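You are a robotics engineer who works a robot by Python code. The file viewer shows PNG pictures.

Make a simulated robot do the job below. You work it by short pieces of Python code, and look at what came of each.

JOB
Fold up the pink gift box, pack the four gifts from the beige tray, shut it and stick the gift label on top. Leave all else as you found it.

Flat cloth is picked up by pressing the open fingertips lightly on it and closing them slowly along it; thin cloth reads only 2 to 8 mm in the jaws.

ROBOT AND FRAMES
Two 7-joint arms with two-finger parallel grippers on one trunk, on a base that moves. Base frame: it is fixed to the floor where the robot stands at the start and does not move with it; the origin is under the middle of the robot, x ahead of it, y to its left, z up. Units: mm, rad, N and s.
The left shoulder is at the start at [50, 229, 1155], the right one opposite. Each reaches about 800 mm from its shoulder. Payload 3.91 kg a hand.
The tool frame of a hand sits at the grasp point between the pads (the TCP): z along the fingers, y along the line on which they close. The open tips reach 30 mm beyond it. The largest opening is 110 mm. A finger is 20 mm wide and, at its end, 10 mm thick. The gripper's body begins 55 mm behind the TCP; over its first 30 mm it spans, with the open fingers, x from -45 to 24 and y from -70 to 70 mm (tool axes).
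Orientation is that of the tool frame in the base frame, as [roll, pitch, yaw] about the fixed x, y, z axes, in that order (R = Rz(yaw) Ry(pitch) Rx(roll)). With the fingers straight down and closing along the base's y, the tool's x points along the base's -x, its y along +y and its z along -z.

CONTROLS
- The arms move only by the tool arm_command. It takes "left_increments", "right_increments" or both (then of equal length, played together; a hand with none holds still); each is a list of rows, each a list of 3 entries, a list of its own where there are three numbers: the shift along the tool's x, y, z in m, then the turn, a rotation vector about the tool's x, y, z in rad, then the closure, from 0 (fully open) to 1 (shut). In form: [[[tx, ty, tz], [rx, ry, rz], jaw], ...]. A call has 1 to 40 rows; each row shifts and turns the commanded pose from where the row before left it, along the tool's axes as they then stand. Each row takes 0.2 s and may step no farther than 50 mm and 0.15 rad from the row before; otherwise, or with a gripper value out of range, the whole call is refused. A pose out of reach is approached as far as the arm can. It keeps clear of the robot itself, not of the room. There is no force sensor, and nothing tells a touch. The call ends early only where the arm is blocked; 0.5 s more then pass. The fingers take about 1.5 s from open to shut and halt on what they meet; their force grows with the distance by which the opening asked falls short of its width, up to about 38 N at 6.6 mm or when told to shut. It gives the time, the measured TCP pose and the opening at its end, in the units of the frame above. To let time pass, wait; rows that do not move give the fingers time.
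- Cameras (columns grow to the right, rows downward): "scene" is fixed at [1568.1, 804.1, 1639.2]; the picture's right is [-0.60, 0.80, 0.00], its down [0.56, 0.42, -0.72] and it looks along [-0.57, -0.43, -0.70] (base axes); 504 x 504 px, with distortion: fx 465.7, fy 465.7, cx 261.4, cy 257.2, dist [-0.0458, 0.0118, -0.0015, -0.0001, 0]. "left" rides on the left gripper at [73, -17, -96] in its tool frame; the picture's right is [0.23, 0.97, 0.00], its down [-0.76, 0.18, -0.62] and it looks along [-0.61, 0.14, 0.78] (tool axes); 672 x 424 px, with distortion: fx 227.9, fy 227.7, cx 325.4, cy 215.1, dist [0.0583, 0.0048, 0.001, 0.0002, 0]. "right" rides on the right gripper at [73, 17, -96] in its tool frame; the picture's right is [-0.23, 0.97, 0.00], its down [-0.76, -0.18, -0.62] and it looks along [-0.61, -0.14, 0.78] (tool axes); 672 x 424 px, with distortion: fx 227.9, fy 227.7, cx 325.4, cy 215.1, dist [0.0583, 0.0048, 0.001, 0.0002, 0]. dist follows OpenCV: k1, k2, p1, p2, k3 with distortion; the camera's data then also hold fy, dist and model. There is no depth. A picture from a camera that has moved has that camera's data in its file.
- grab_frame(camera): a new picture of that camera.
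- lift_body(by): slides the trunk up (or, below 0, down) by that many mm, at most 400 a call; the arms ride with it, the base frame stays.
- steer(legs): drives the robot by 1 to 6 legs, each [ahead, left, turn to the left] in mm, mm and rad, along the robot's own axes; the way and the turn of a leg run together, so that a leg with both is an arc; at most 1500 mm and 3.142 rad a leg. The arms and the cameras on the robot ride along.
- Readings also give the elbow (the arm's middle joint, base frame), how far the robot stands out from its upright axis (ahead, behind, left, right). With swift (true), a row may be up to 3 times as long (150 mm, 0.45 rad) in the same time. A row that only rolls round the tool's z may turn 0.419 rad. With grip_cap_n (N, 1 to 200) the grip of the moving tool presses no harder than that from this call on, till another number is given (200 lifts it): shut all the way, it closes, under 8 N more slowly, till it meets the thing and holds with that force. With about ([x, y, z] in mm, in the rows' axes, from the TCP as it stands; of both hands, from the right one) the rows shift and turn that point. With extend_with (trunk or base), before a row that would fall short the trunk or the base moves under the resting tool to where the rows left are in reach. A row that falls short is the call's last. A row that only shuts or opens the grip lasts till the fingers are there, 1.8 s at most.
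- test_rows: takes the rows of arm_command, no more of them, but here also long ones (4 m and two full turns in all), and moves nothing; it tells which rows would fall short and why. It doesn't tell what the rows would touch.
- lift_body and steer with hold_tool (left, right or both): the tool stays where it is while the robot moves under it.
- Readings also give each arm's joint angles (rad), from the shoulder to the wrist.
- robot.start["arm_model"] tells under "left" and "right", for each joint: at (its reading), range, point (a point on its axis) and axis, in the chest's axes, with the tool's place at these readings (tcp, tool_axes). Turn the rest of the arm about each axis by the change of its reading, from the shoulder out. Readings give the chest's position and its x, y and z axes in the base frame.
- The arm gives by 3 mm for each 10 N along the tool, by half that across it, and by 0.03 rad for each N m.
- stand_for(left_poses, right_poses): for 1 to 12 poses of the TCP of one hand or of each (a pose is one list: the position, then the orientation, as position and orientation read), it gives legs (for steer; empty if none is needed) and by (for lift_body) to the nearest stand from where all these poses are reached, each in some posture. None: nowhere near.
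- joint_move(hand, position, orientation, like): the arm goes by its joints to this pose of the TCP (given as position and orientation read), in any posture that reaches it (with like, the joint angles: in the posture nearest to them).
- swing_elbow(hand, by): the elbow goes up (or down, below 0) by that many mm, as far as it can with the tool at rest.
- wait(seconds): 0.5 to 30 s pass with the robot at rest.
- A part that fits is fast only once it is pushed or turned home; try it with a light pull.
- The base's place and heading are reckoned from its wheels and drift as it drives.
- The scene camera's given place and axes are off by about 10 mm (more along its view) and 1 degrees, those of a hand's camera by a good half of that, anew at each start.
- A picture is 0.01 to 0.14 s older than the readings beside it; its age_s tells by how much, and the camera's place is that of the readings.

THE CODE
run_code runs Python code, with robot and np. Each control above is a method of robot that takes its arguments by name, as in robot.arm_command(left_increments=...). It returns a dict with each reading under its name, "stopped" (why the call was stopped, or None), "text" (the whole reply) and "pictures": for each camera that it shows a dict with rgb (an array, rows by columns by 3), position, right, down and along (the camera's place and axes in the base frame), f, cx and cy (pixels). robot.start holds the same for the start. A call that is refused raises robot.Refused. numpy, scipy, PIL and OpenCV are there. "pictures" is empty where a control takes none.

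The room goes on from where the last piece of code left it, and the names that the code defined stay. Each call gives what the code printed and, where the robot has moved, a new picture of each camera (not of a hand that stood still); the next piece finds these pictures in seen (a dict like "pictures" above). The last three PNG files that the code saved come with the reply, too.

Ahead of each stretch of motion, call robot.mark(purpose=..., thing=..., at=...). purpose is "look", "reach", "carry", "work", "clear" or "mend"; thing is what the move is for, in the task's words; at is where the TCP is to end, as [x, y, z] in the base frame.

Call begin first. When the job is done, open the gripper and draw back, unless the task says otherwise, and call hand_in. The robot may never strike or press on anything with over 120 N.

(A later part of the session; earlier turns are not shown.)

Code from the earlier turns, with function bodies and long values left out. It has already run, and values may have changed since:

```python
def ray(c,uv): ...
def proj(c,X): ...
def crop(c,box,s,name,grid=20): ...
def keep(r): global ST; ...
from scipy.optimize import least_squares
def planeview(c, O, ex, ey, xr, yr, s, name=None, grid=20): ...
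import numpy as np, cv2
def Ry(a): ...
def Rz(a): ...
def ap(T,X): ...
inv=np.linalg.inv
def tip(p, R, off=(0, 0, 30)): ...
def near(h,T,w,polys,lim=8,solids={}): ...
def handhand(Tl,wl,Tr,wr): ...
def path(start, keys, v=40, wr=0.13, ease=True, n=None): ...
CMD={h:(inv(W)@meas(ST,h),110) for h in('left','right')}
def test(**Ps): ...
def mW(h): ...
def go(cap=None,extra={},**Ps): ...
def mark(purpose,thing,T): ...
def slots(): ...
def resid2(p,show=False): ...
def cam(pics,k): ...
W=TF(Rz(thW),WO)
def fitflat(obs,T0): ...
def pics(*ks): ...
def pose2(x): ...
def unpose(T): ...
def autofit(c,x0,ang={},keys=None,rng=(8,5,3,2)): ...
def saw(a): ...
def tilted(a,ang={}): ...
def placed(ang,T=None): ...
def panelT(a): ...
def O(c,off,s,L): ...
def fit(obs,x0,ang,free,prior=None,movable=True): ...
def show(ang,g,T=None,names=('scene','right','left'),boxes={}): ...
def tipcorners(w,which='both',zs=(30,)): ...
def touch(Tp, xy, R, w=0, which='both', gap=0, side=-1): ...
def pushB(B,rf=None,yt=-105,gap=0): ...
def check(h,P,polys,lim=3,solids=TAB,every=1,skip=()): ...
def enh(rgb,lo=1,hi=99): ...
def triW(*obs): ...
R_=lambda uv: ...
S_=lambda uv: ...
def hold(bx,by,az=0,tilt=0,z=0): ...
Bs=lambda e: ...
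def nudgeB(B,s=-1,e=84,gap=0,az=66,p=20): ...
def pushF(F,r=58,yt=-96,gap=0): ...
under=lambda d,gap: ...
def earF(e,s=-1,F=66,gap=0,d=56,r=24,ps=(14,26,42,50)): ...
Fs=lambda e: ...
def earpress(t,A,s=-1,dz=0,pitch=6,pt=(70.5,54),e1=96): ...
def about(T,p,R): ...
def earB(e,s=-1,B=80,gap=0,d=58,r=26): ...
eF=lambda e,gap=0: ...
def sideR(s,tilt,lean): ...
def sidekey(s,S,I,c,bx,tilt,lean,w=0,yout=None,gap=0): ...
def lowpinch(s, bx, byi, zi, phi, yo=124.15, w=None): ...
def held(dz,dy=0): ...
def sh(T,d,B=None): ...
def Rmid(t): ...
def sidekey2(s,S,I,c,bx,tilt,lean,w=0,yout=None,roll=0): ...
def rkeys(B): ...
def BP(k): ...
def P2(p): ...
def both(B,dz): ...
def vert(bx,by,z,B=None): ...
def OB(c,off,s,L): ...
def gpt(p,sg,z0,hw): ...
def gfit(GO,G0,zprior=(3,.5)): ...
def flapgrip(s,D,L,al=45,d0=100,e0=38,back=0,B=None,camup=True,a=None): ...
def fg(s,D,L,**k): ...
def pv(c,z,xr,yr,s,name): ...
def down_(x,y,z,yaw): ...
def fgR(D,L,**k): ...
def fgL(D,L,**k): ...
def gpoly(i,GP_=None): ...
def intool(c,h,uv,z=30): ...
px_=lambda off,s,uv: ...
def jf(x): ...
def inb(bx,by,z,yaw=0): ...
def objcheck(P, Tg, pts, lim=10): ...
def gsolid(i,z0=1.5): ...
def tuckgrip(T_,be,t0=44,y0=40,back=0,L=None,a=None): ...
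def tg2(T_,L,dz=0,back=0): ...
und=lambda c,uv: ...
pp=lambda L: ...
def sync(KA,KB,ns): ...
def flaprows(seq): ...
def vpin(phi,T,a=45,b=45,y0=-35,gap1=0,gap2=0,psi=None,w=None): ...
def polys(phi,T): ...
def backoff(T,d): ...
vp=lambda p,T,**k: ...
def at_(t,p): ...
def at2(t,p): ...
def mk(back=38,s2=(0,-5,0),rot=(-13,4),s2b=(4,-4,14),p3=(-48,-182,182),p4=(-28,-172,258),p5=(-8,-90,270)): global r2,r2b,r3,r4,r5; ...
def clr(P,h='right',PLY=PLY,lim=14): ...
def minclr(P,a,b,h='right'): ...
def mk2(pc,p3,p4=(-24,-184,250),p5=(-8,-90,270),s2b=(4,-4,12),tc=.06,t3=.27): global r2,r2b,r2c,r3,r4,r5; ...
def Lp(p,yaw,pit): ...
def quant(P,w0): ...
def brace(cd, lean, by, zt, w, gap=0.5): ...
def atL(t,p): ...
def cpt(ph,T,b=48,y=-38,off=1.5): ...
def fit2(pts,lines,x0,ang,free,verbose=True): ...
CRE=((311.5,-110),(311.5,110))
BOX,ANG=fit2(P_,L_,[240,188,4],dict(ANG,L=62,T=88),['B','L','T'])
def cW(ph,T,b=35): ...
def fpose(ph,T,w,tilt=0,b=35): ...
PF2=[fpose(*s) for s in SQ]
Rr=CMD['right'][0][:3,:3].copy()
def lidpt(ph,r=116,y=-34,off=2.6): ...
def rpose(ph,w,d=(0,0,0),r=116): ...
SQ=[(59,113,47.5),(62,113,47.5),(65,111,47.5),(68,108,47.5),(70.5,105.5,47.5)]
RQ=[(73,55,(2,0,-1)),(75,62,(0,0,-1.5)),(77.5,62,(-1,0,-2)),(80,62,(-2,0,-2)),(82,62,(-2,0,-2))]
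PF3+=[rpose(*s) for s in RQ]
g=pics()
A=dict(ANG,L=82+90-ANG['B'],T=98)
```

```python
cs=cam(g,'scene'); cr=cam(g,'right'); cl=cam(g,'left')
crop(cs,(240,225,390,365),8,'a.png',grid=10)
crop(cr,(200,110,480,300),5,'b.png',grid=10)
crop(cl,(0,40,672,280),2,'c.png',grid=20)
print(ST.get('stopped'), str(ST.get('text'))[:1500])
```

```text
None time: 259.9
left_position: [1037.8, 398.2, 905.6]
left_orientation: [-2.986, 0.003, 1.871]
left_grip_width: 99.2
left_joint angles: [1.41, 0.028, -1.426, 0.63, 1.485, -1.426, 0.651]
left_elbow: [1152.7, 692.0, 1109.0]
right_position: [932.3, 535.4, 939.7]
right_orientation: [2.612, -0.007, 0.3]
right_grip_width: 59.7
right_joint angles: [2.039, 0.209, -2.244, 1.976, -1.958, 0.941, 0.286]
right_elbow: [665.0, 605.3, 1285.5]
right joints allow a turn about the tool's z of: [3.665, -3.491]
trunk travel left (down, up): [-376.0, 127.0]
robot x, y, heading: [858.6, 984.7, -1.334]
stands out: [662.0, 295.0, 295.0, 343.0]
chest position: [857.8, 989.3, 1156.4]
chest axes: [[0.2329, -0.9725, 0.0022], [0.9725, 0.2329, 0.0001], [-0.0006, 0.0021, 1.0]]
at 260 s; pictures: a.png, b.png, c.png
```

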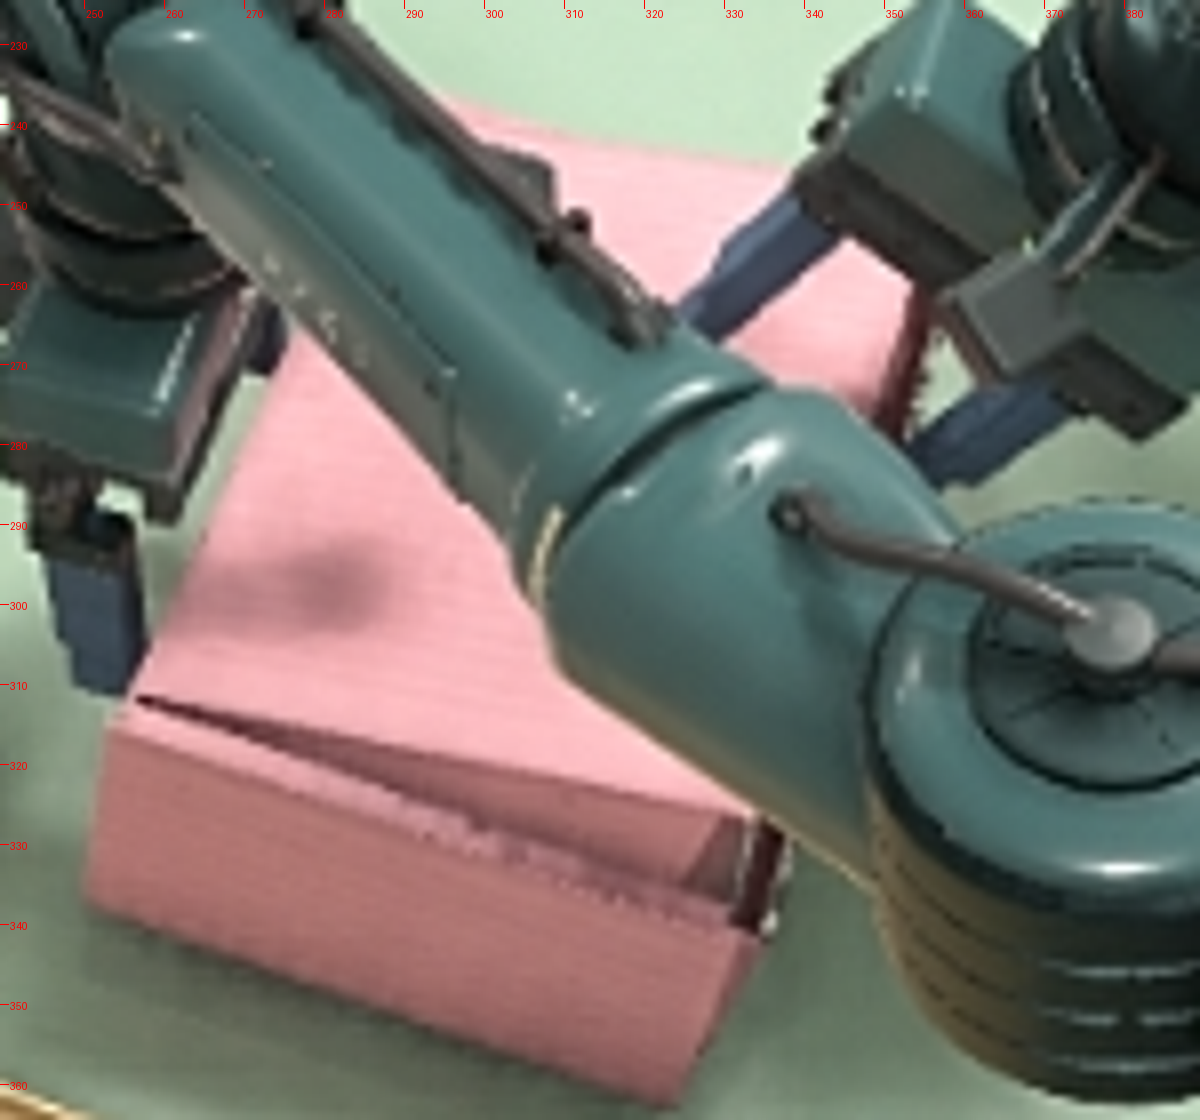

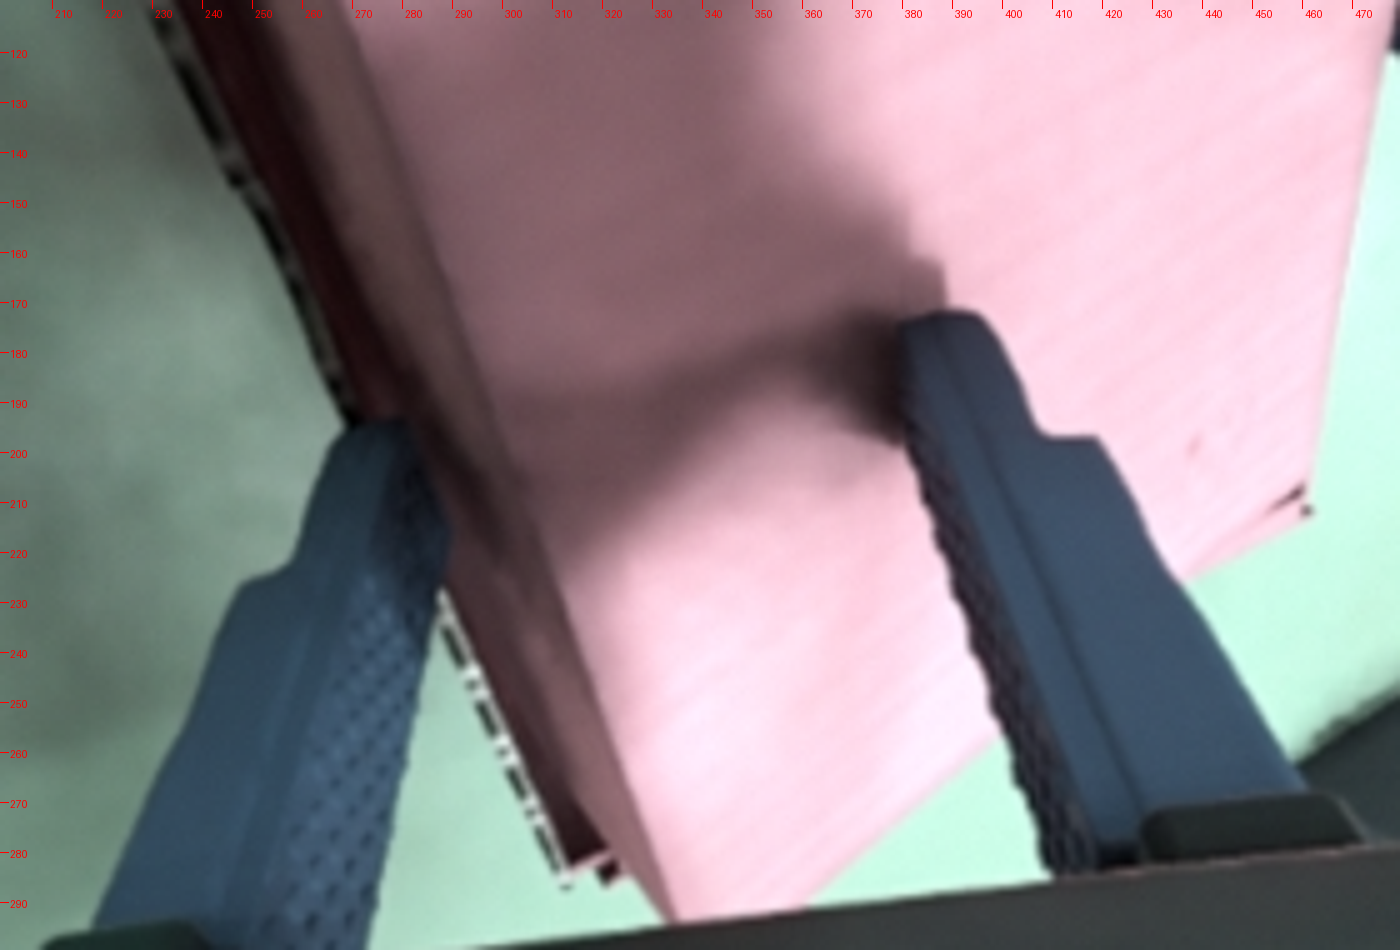

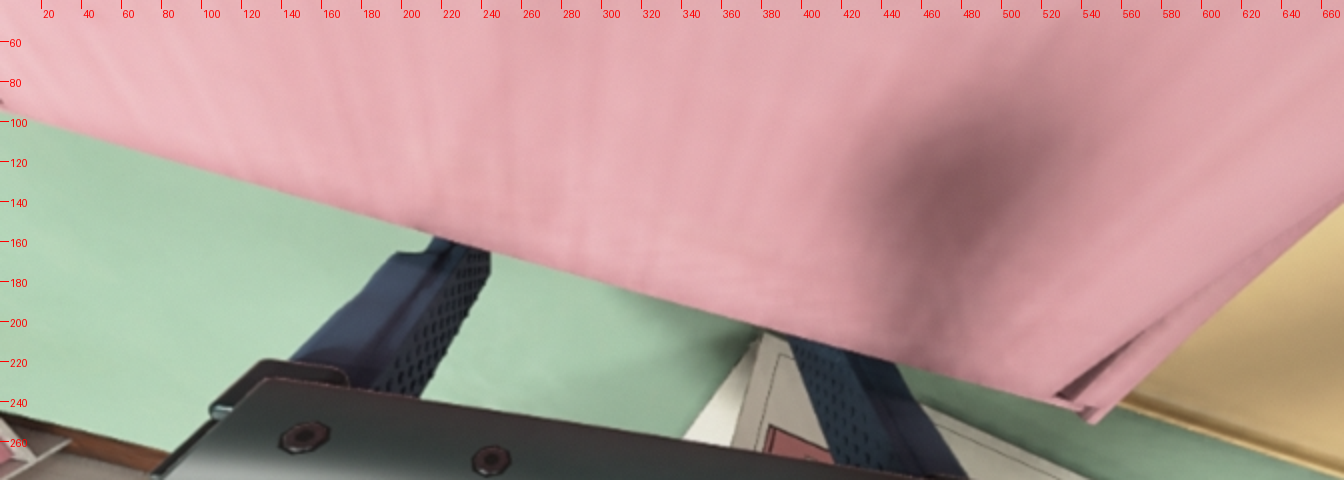

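```python
def poseT(x):  # x,y,yaw,tilt (back raised, about the front bottom edge)
    return pose2(x[:3])@about(np.eye(4),np.array([-80,0,0.]),Ry(-x[3]))
def fit3(pts,lines,x0,ang,free):
    def pw(x,pn,xy):
        A=dict(ang); A.update(zip(free,x[4:]))
        return np.ravel(ap(W@poseT(x[:4])@panelT(A)[pn],[xy[0],xy[1],0]))
    def f(x):
        r=[]
        for c,pn,xy,uv in pts: r+=list(np.ravel(proj(c,pw(x,pn,xy)))-uv)
        for c,pn,(a,b),uv in lines:
            A_,B_=pw(x,pn,a),pw(x,pn,b); o=np.array(c['position']); n=np.cross(A_-o,B_-o); n/=np.linalg.norm(n)
            d=np.ravel(ray(c,uv)); d=d/np.linalg.norm(d)
            r.append(n@d*(465 if c['rgb'].shape[0]==504 else 228))
        return np.array(r)
    s=least_squares(f,np.r_[x0,[ang[k] for k in free]],loss='soft_l1')
    A=dict(ang); A.update({k:round(float(v),1) for k,v in zip(free,s.x[4:])})
    print('pose',s.x[:4],{k:A[k] for k in free},'phi',A['B']+A['L']-90,'\nres',s.fun.round(1))
    return s.x[:4],A
P_=O(cs,(240,225),8,[('base',(79,123),(84,895)),('Sl',(79,200.5),(108,728)),('base',(-79,123),(672,1104)),('Sl',(-79,200.5),(765,935)),('L',(157.5,112),(135,695))])
P_+=O(cr,(200,110),5,[('Sr',(79,-200.5),(1312,517)),('F',(-157,-120),(567,888)),('Sr',(-79,-200.5),(605,885))])
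P_+=O(cl,(0,40),2,[('Sl',(79,200.5),(1092,424))])
HIN=((157.5,-112),(157.5,112)); FR=((-157,-120),(-157,120))
L_=O(cs,(240,225),8,[('L',((157.5,112),(311.5,112)),(730,812)),('L',((157.5,-112),(311.5,-112)),(780,162)),('L',CRE,(905,300))])
L_+=O(cr,(200,110),5,[('L',CRE,(347,2)),('L',CRE,(660,890)),('F',FR,(160,10))])
L_+=O(cl,(0,40),2,[('L',HIN,(100,137)),('L',HIN,(700,308))])
xT,A=fit3(P_,L_,[238,189,4.6,6],dict(ANG,L=75,T=100),['B','L','F'])
BT=poseT(xT); show(A,g,T=BT,names=('scene','right'))
Tn=inv(BT)@mW('right'); print('front',ap(Tn,[0,-59.7/2,30]),'rear',ap(Tn,[0,59.7/2,30]),'rear in lid',ap(inv(panelT(A)['L'])@Tn,[0,59.7/2,30]),'rim',ap(panelT(A)['F'],[-157,-34,0]))
```

```text
pose [237.35 189.77   4.2    5.21] {'B': 92.7, 'L': 74.8, 'F': 85.9} phi 77.5 
res [ 0.5  1.3 -0.4  0.1 -0.2  0.2 -4.9  0.2  0.1 -0.4 -3.6 -0.4 -0.   1.3  0.2  0.6  0.1  0.5  1.1 -0.  -0.1  0.9 -0.9 -0.2 -0.1 -0.2]
front [-80.84 -33.06  79.64] rear [-26.8  -33.91 104.99] rear in lid [262.7  -33.91  -1.68] rim [-85.67 -34.    78.82]
at 260 s; pictures: a.png, b.png
```

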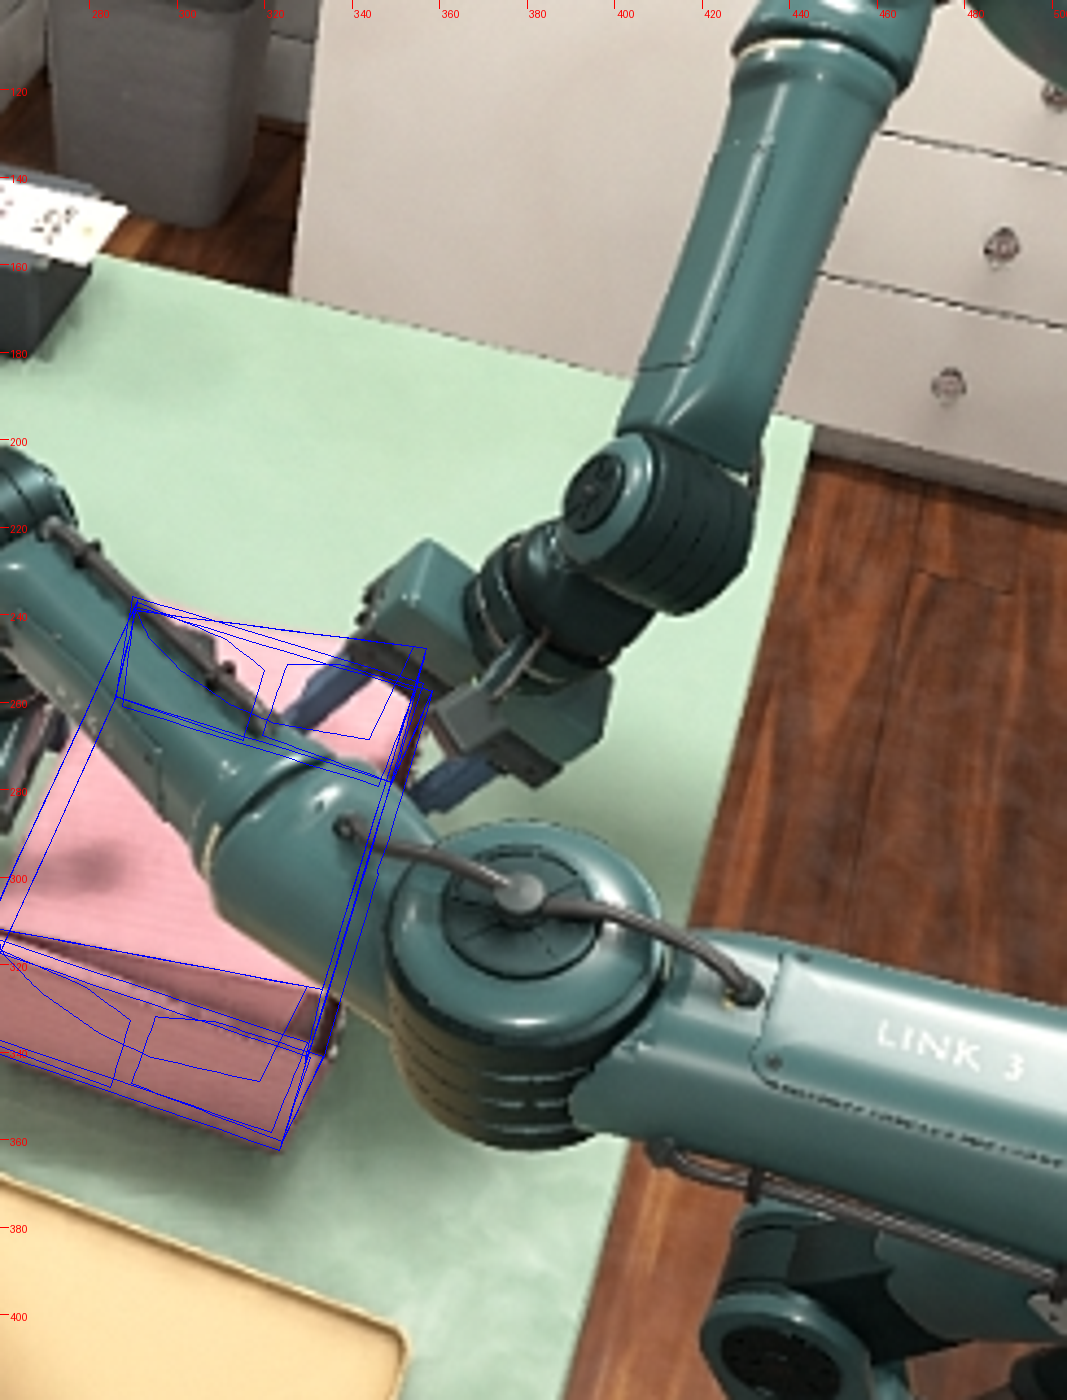

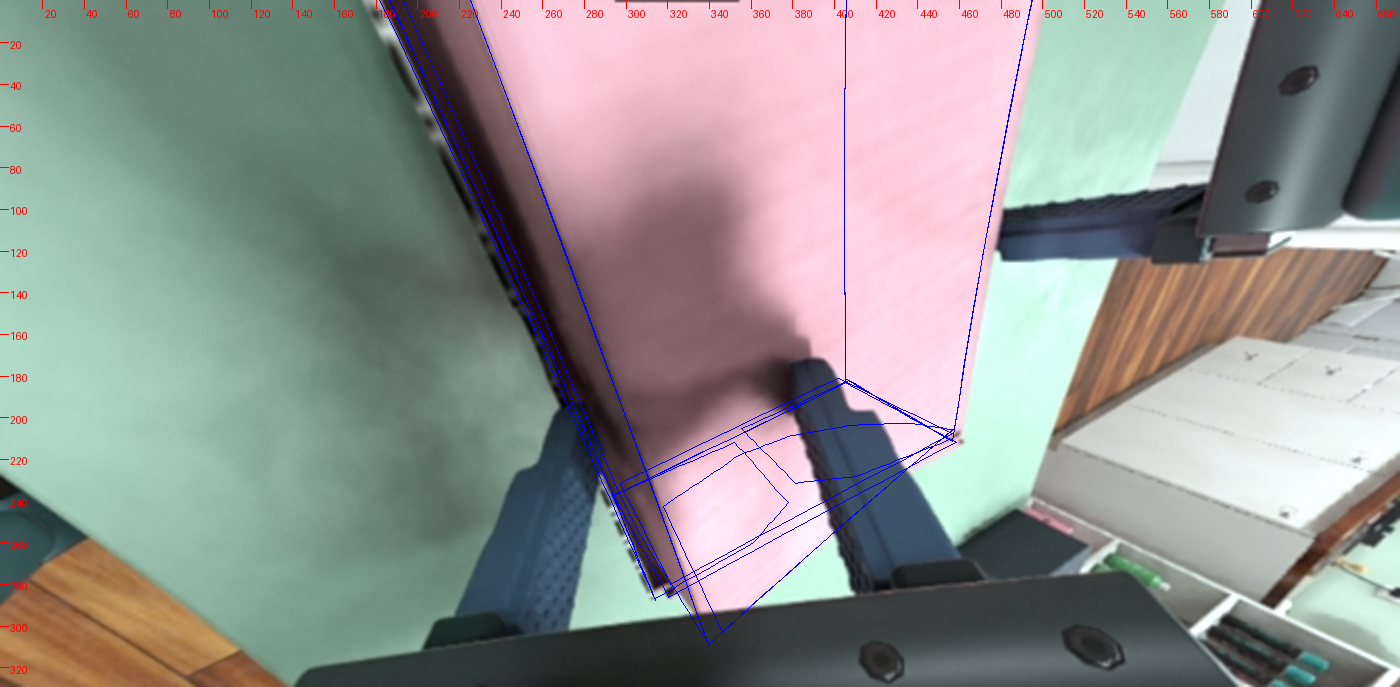

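```python
crop(cs,(225,128,297,188),16,'a.png',grid=5)
planeview_args=None
pv(cs,80,(400,660),(-400,-160),4,'b.png')
```

```text
at 260 s; pictures: a.png, b.png
```

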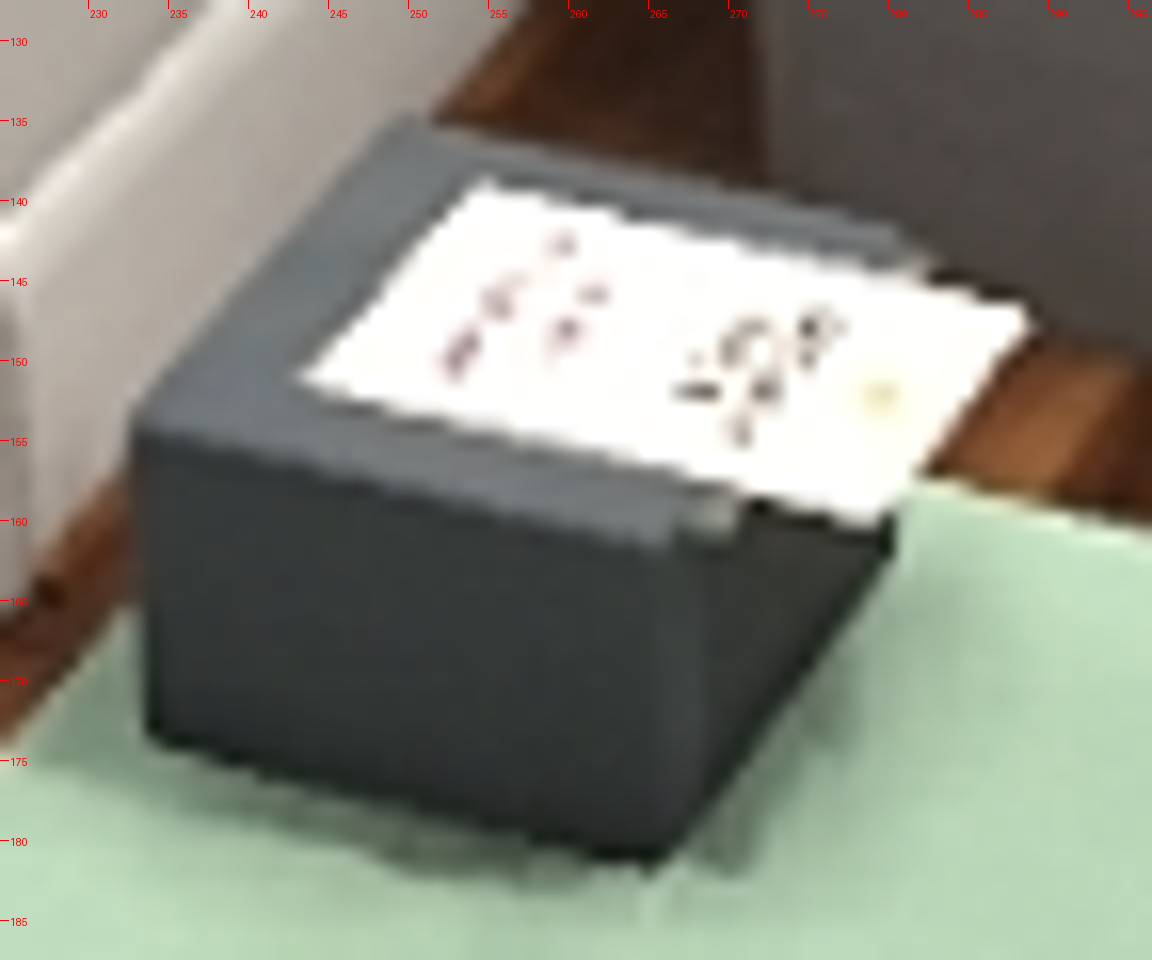

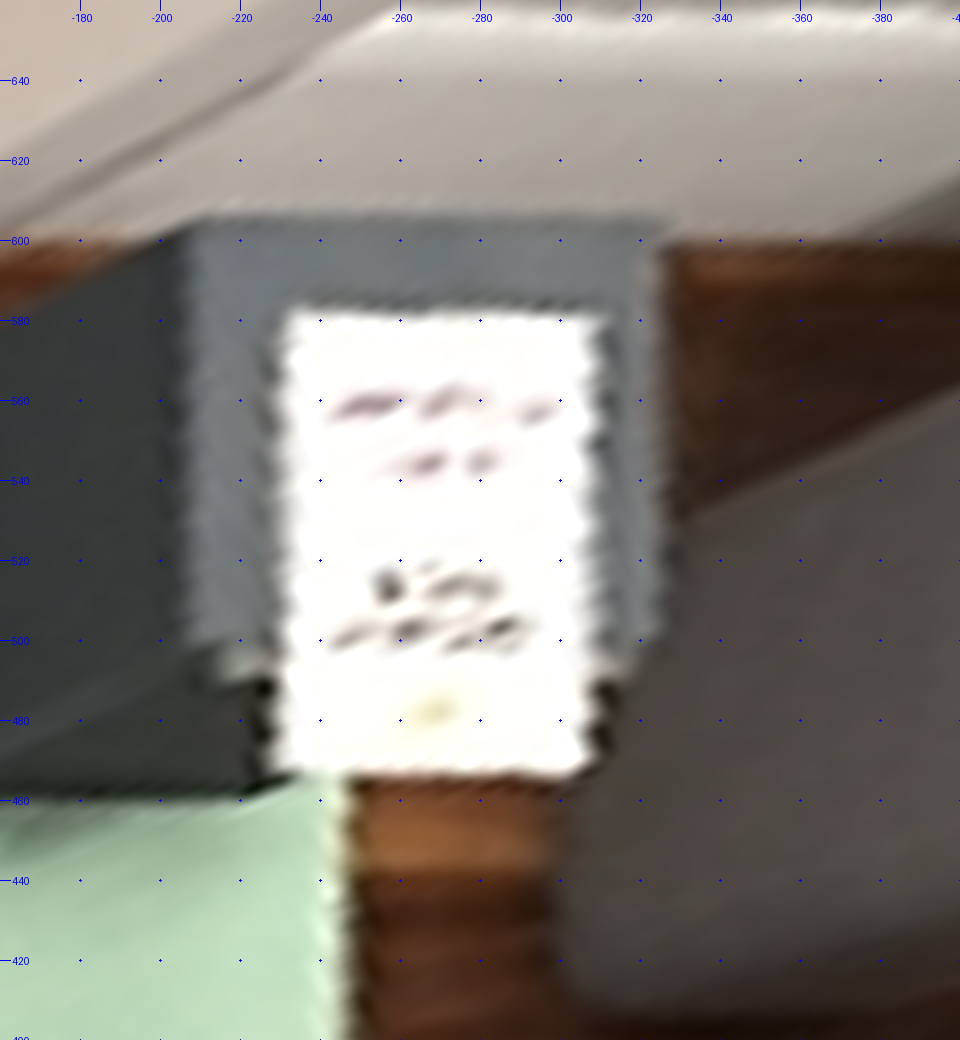

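```python
BOX=pose2(xT[:3]); ANG=dict(A,F=89,T=101)
Mr=mW('right'); Rr=CMD['right'][0][:3,:3].copy(); yb=xT[2]
eR=np.ravel(ap(Mr,[0,59.7/2,30])); eEnd=np.ravel(ap(BOX,ap(inv(BT),eR))); print(eR,eEnd)
def Rt_(d): return Rz(yb)@Ry(d)@Rz(-yb)@Rr
def rp(t,rot,w,dz): return (tip(eR+(eEnd-eR)*t+np.array([0,0,dz]),Rt_(rot),(0,w/2,30)),w)
PM=[(sh(CMD['right'][0],(0.5,0,6)),62),rp(0.1,2,62,-2.5),rp(.2,7,62,-1.5),rp(.45,12,68,-1.5),rp(.75,17,76,-1.5),rp(1,20,84,-1.5),rp(1,20,84,-1.5)]
for T,w in PM:
    Tb=inv(BOX)@T; print(T[:3,3].round(1),T[:3,2].round(2),w,'front',ap(Tb,[0,-w/2,30]).round(1),'rear',ap(Tb,[0,w/2,30]).round(1))
Lc=CMD['left'][0]
LH=sh(Lc,(-22,112,105))
PLw=path(CMD['left'],[(sh(backoff(Lc,14),(3,0,0)),100),(sh(backoff(Lc,50),(2,12,0)),85),(LH,40)],v=28)
n=max(len(PLw),len(PM)); PM2=PM+[PM[-1]]*(n-len(PM)); PLw+= [PLw[-1]]*(n-len(PLw))
print(n,[handhand(a[0],a[1],b[0],b[1]) for a,b in zip(PLw,PM2)])
clr(PLw,'left',polys(77.5,100),lim=12)
test(left=PLw,right=PM2)
```

```text
[203.38 153.28 109.39] [213.1  153.99 104.99]
[162.9 149.9 112.9] [ 0.5   0.03 -0.87] 62 front [-89.2 -34.1  71.5] rear [-35.4 -34.8 102.3]
[163.  150.8 118.5] [ 0.47  0.03 -0.88] 62 front [-90.4 -33.2  77.6] rear [-35.6 -33.9 106.5]
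[165.2 151.  122.7] [ 0.39  0.02 -0.92] 62 front [-91.8 -33.2  83. ] rear [-34.6 -33.9 107. ]
[166.3 151.1 124.1] [ 0.3   0.02 -0.95] 68 front [-96.9 -33.2  85.2] rear [-32.2 -33.9 105.9]
[167.1 151.2 125.4] [ 0.22  0.01 -0.98] 76 front [-103.4  -33.1   87.8] rear [-29.2 -33.9 104.6]
[166.7 151.2 125.9] [ 0.17  0.01 -0.99] 84 front [-109.6  -33.    89.2] rear [-26.8 -33.9 103.5]
[166.7 151.2 125.9] [ 0.17  0.01 -0.99] 84 front [-109.6  -33.    89.2] rear [-26.8 -33.9 103.5]
7 [38.5, 40.6, 48.6, 48.7, 39.8, 45.2, 54.8]
0 [325. 222.  98.] 100 {'f+t:B': 4.0, 'f+r:B': 6.0, 'f-t:B': 3.8, 'f+t:L': 4.9, 'f+r:L': 6.0, 'f-t:L': 3.9}
1 [324. 234. 122.] 90 {'f+t:B': 6.8, 'f+t:L': 6.8}
2 [321. 252. 141.] 79 {}
3 [315. 275. 155.] 68 {}
4 [309. 298. 169.] 57 {}
5 [303. 320. 183.] 46 {}
6 [300. 332. 190.] 40 {}
every row is in reach
at 260 s; pictures: scene
```

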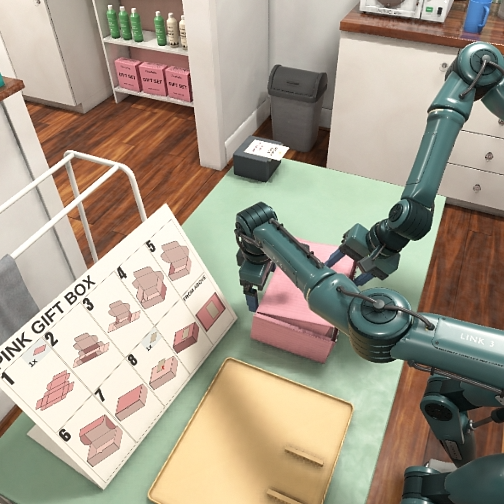

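```python
mark('mend','ease the fingertip off the gift box rim',PM2[-1][0])
go(left=PLw,right=PM2)
g=pics()
show(ANG,g,T=BOX)
```

```text
left W [299.97 332.33 190.6 ] err [-0.26  0.41  0.97] rot [ 0.17 -0.39 -0.07] w 40.3 q [1.53, 0.42, -1.34, 1.07, 1.54, -1.63, 0.72]
right W [166.4  150.08 125.3 ] err [-0.3  -1.14 -0.63] rot [ 0.2  -0.27 -0.16] w 83.8 q [1.97, 0.24, -2.14, 1.74, -1.41, 1.03, -0.25]
t 261.7 chest [-294.83  186.76  337.5 ]
at 262 s; pictures: scene, right, left, a.png, b.png, c.png
```

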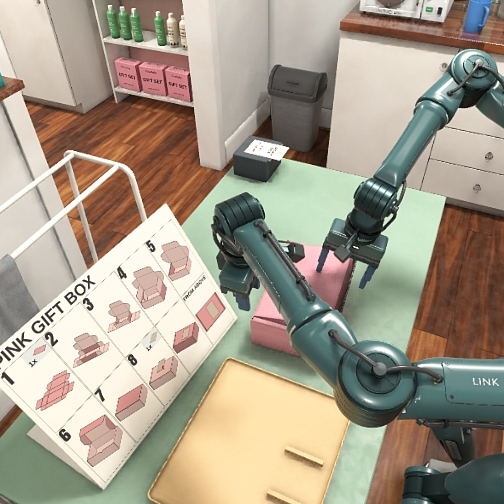

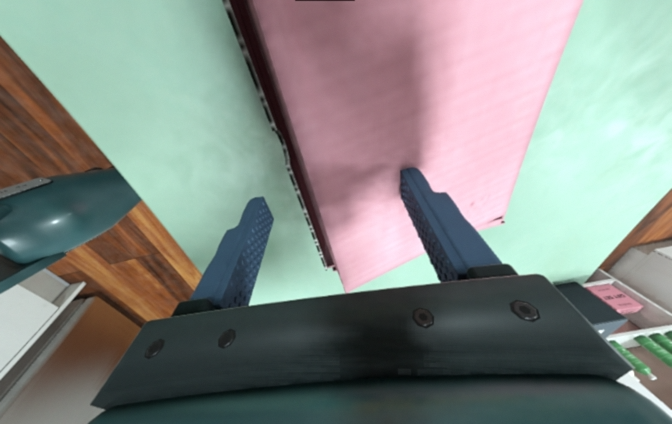

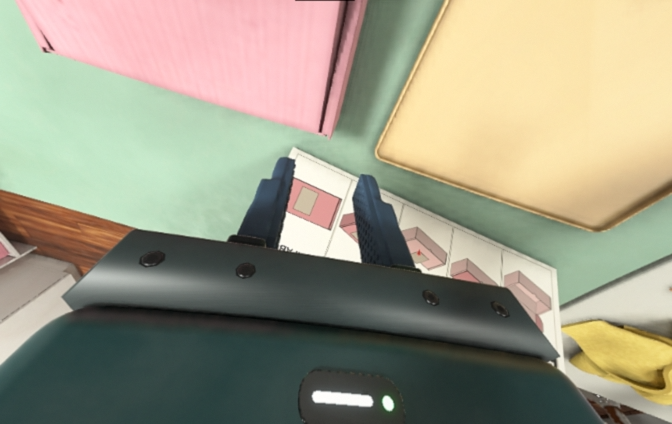

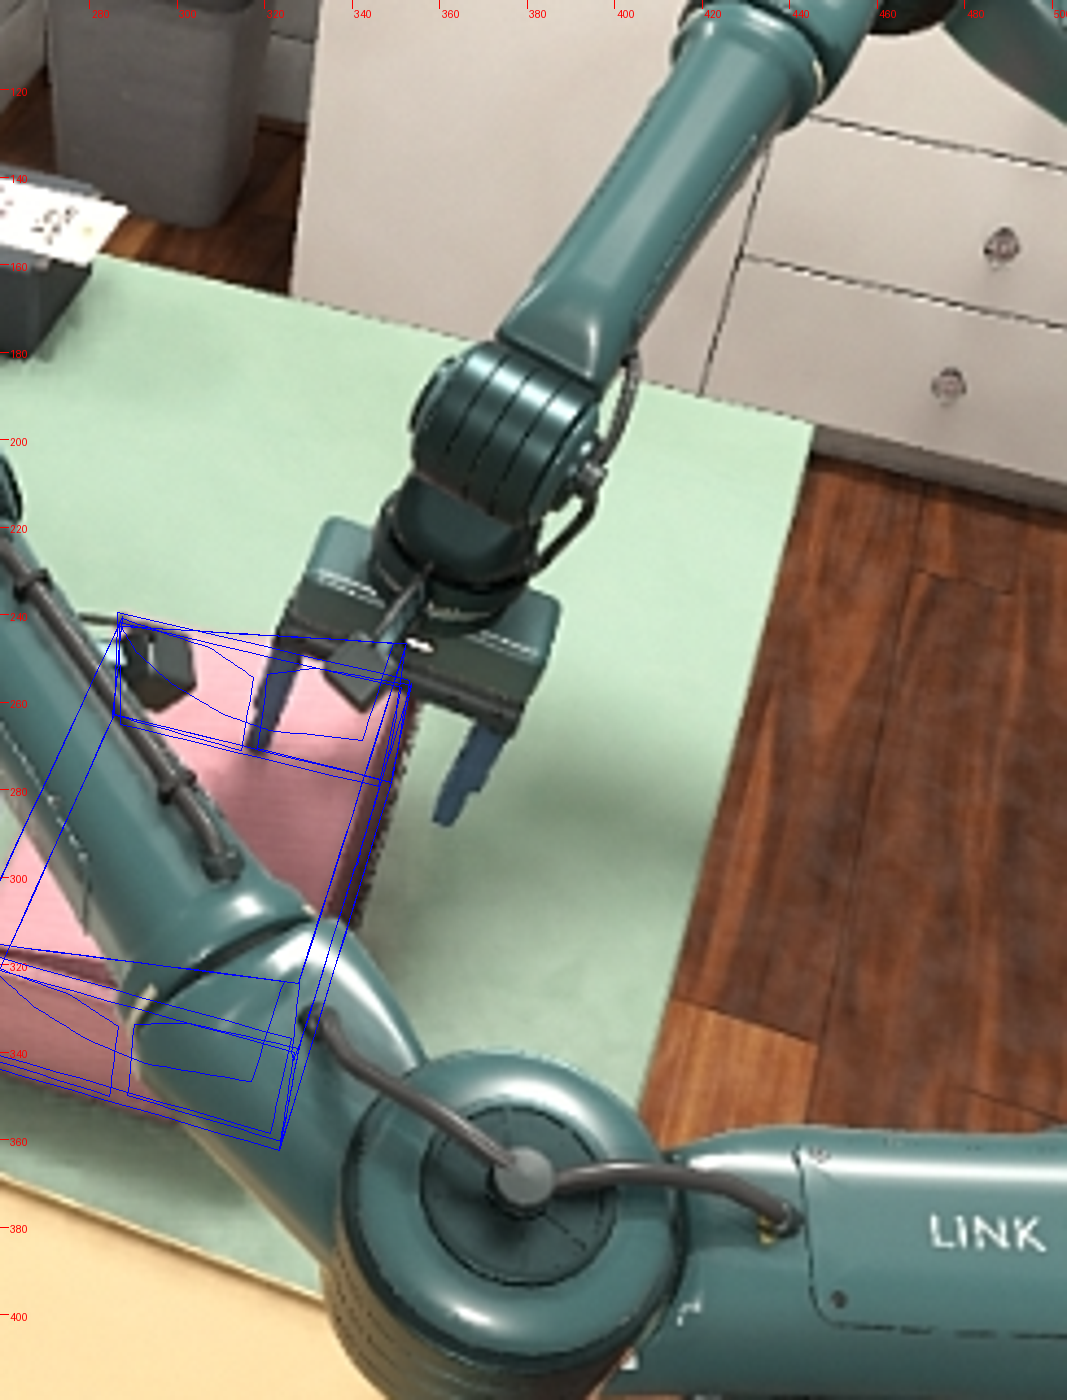

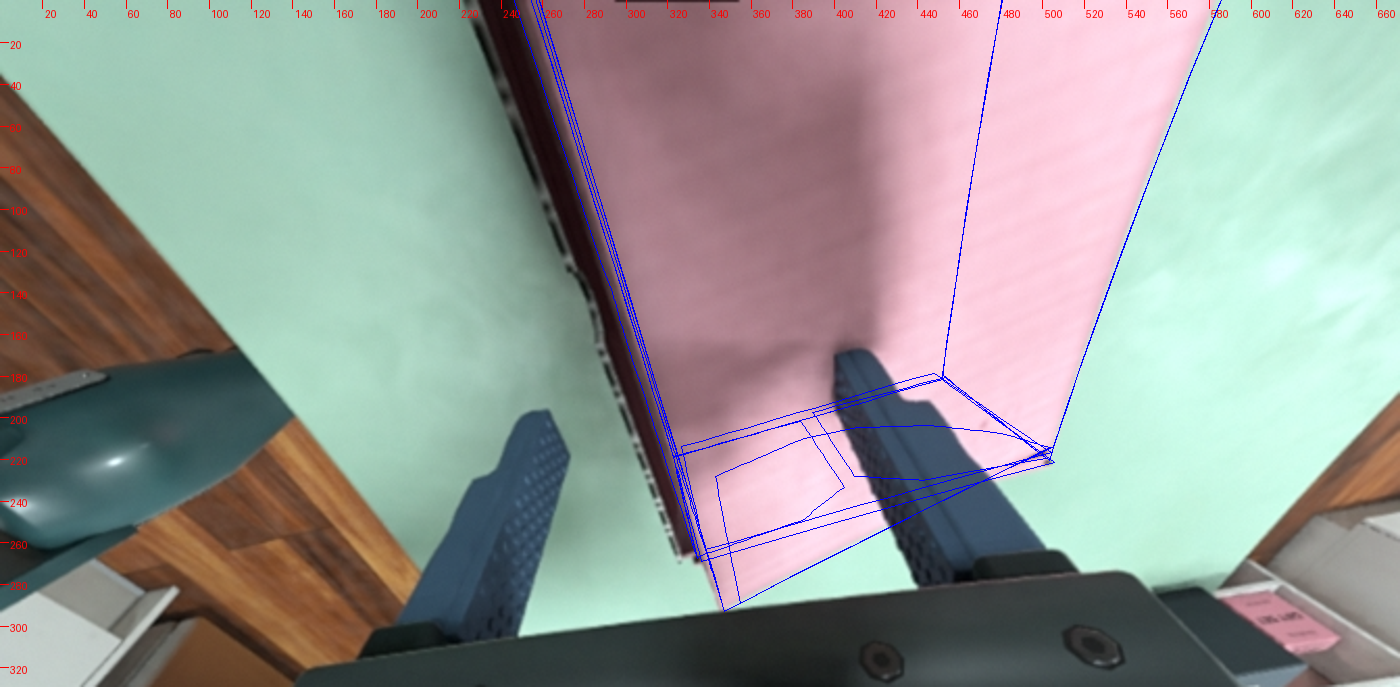

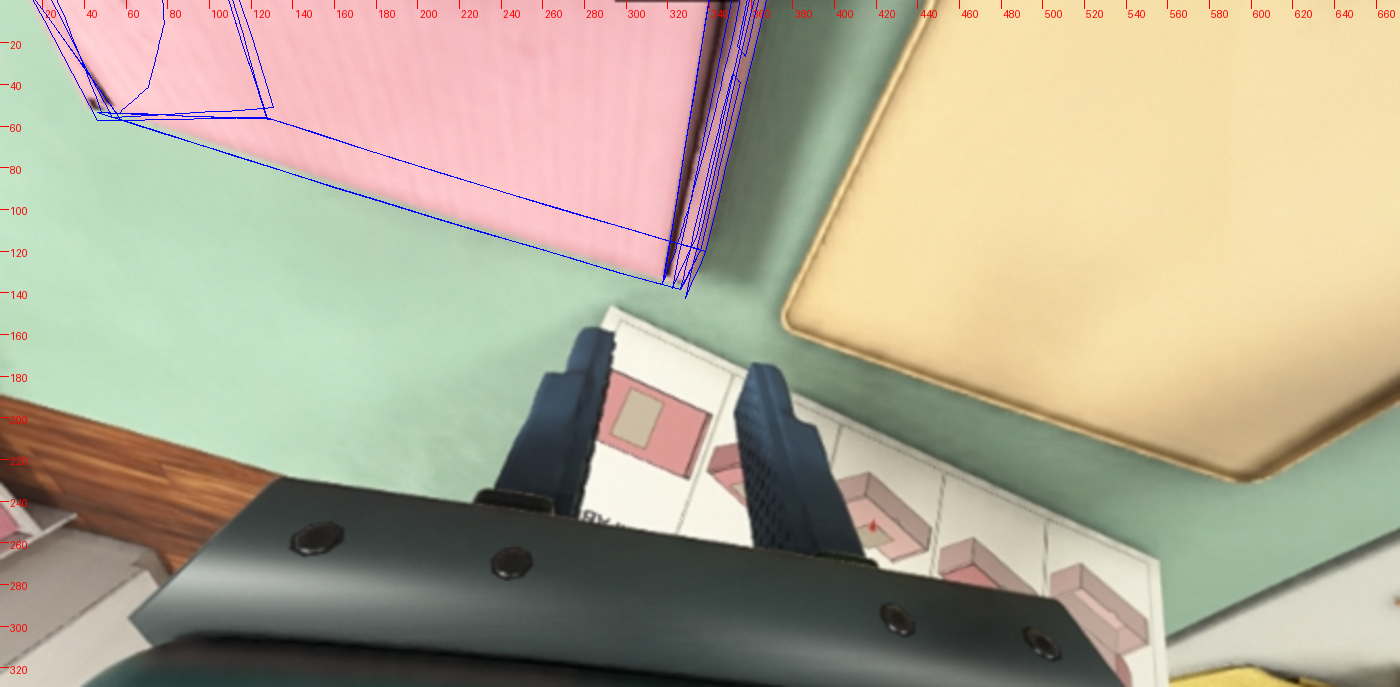

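```python
Rr=CMD['right'][0][:3,:3].copy()
e1=np.ravel(ap(inv(BOX)@CMD['right'][0],[0,42,30])); print(e1)
def rq(bx,z,w): return (tip(np.ravel(ap(BOX,[bx,e1[1],z])),Rr,(0,w/2,30)),w)
PC_=[rq(-27.2,100,84),rq(-27.8,95.5,84),rq(-28.2,91,84),rq(-28.5,86.5,80),rq(-28.6,82.5,76),rq(-28.6,79.5,72),rq(-28.6,77.3,72),rq(-28.6,76.5,72)]
for T,w in PC_: print(ap(inv(BOX)@T,[0,-w/2,30]).round(1))
mark('work','lid of the gift box',PC_[-1][0])
go(right=PC_)
g=pics()
Mr=mW('right'); print('rear',ap(inv(BOX)@Mr,[0,36,30]))
ANG=dict(ANG,L=90+90-ANG['B'],T=90,F=85.5)
show(ANG,g,T=BOX)
```

```text
[-26.8  -33.91 103.49]
[-110.   -33.    85.7]
[-110.6  -33.    81.2]
[-111.   -33.    76.7]
[-107.3  -33.    72.9]
[-103.5  -33.1   69.6]
[-99.6 -33.1  67.3]
[-99.6 -33.1  65.1]
[-99.6 -33.1  64.3]
left W [299.68 331.99 191.  ] err [-0.55  0.07  1.37] rot [ 0.17 -0.39 -0.07] w 40.3 q [1.53, 0.42, -1.34, 1.07, 1.54, -1.64, 0.72]
right W [168.72 151.57 100.9 ] err [-2.09  0.12  0.95] rot [ 0.32 -0.38 -0.27] w 71.6 q [1.94, 0.22, -2.18, 1.71, -1.44, 0.98, -0.24]
t 263.5 chest [-294.8   186.03  337.1 ]
rear [-30.51 -33.71  77.73]
at 263 s; pictures: scene, right, a.png, b.png, c.png
```

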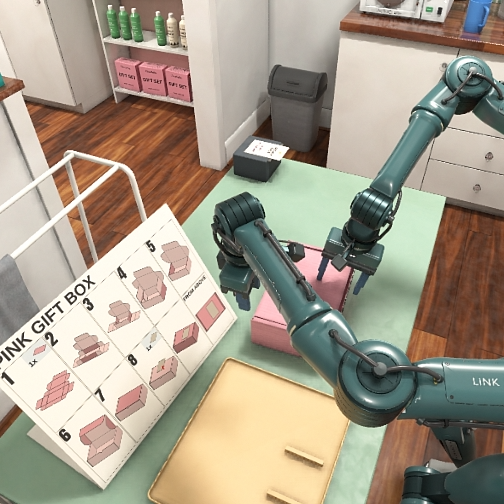

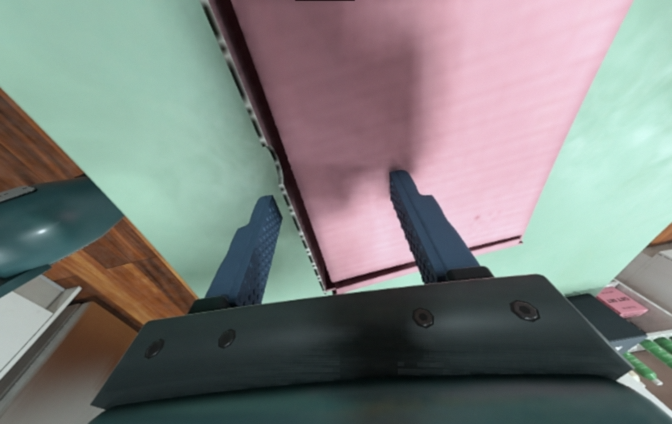

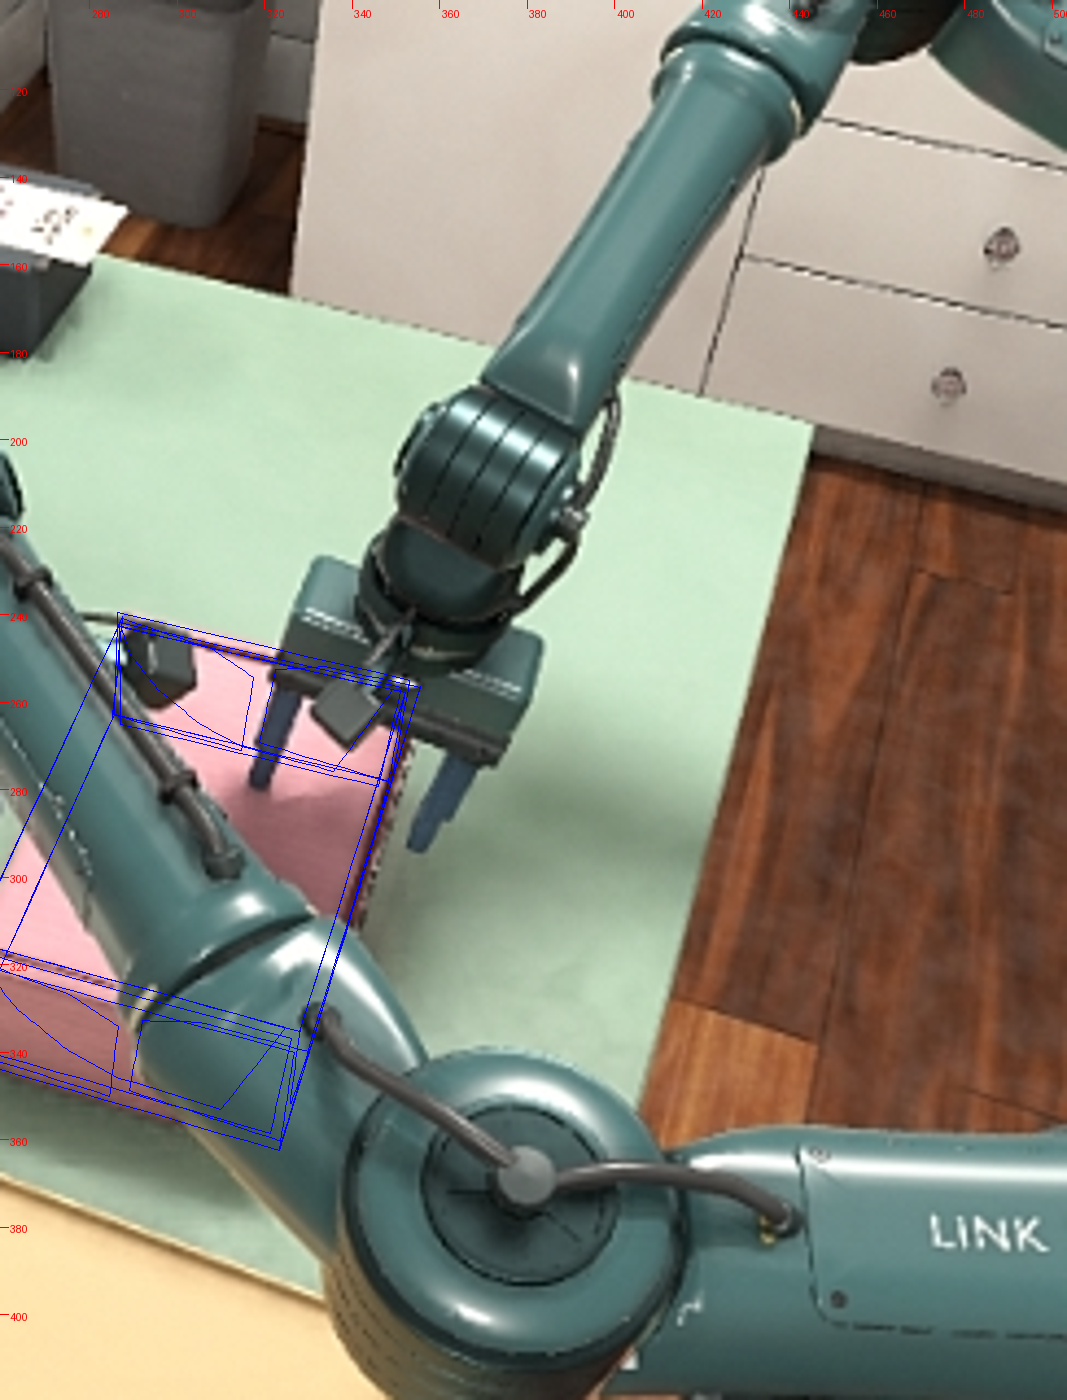

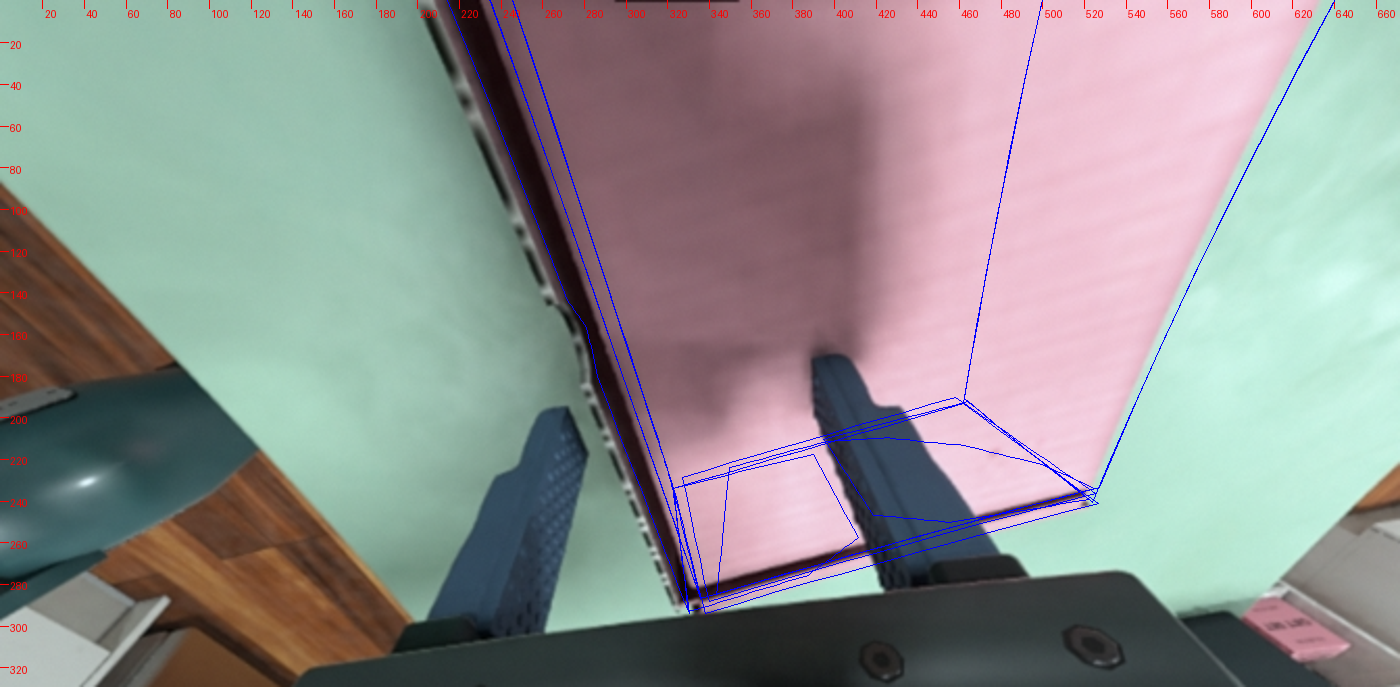

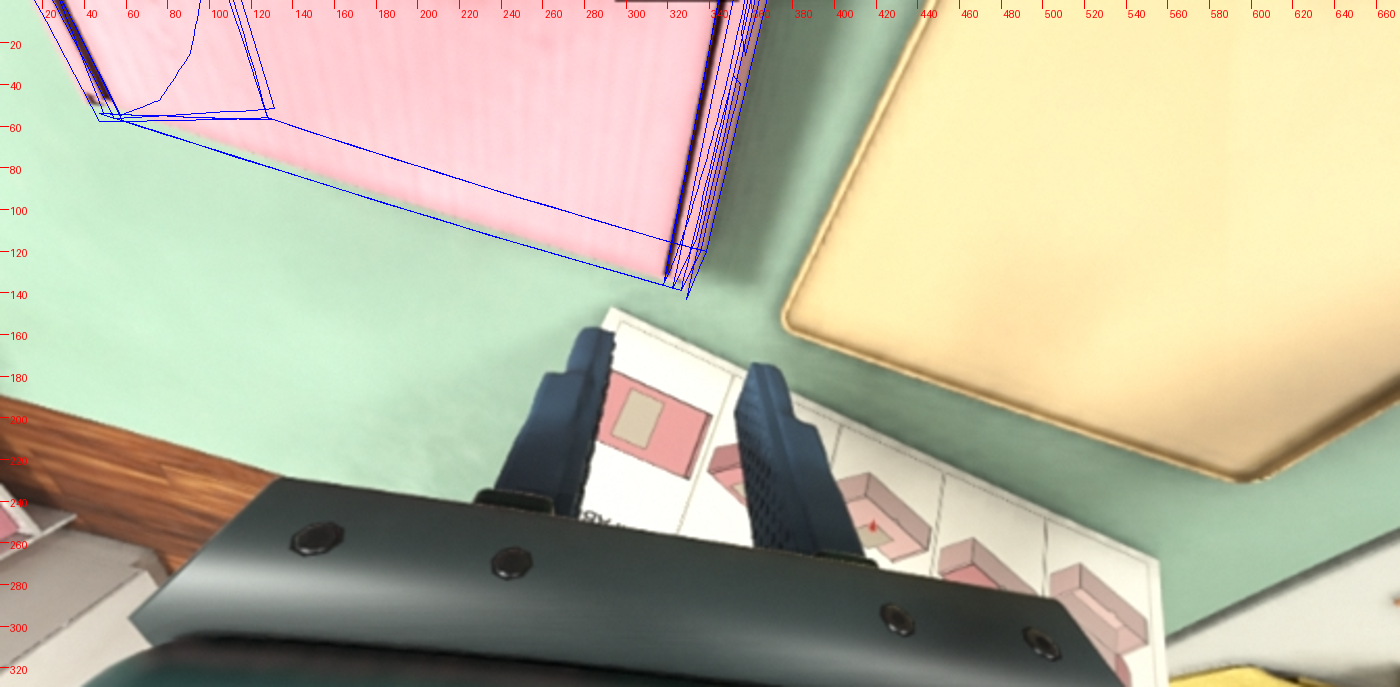

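```python
cs=cam(g,'scene'); cr=cam(g,'right'); cl=cam(g,'left')
crop(cr,(180,0,640,310),3,'b.png',grid=20)
crop(cl,(0,0,400,170),3.5,'c.png',grid=20)
def topv(c,z,name,xr=(-110,110),yr=(-150,150),s=4):
    M=W@BOX
    planeview(c,np.ravel(ap(M,[0,0,z])),M[:3,0],M[:3,1],xr,yr,s,name)
topv(cr,79.5,'a.png')
```

```text
at 263 s; pictures: b.png, c.png, a.png
```

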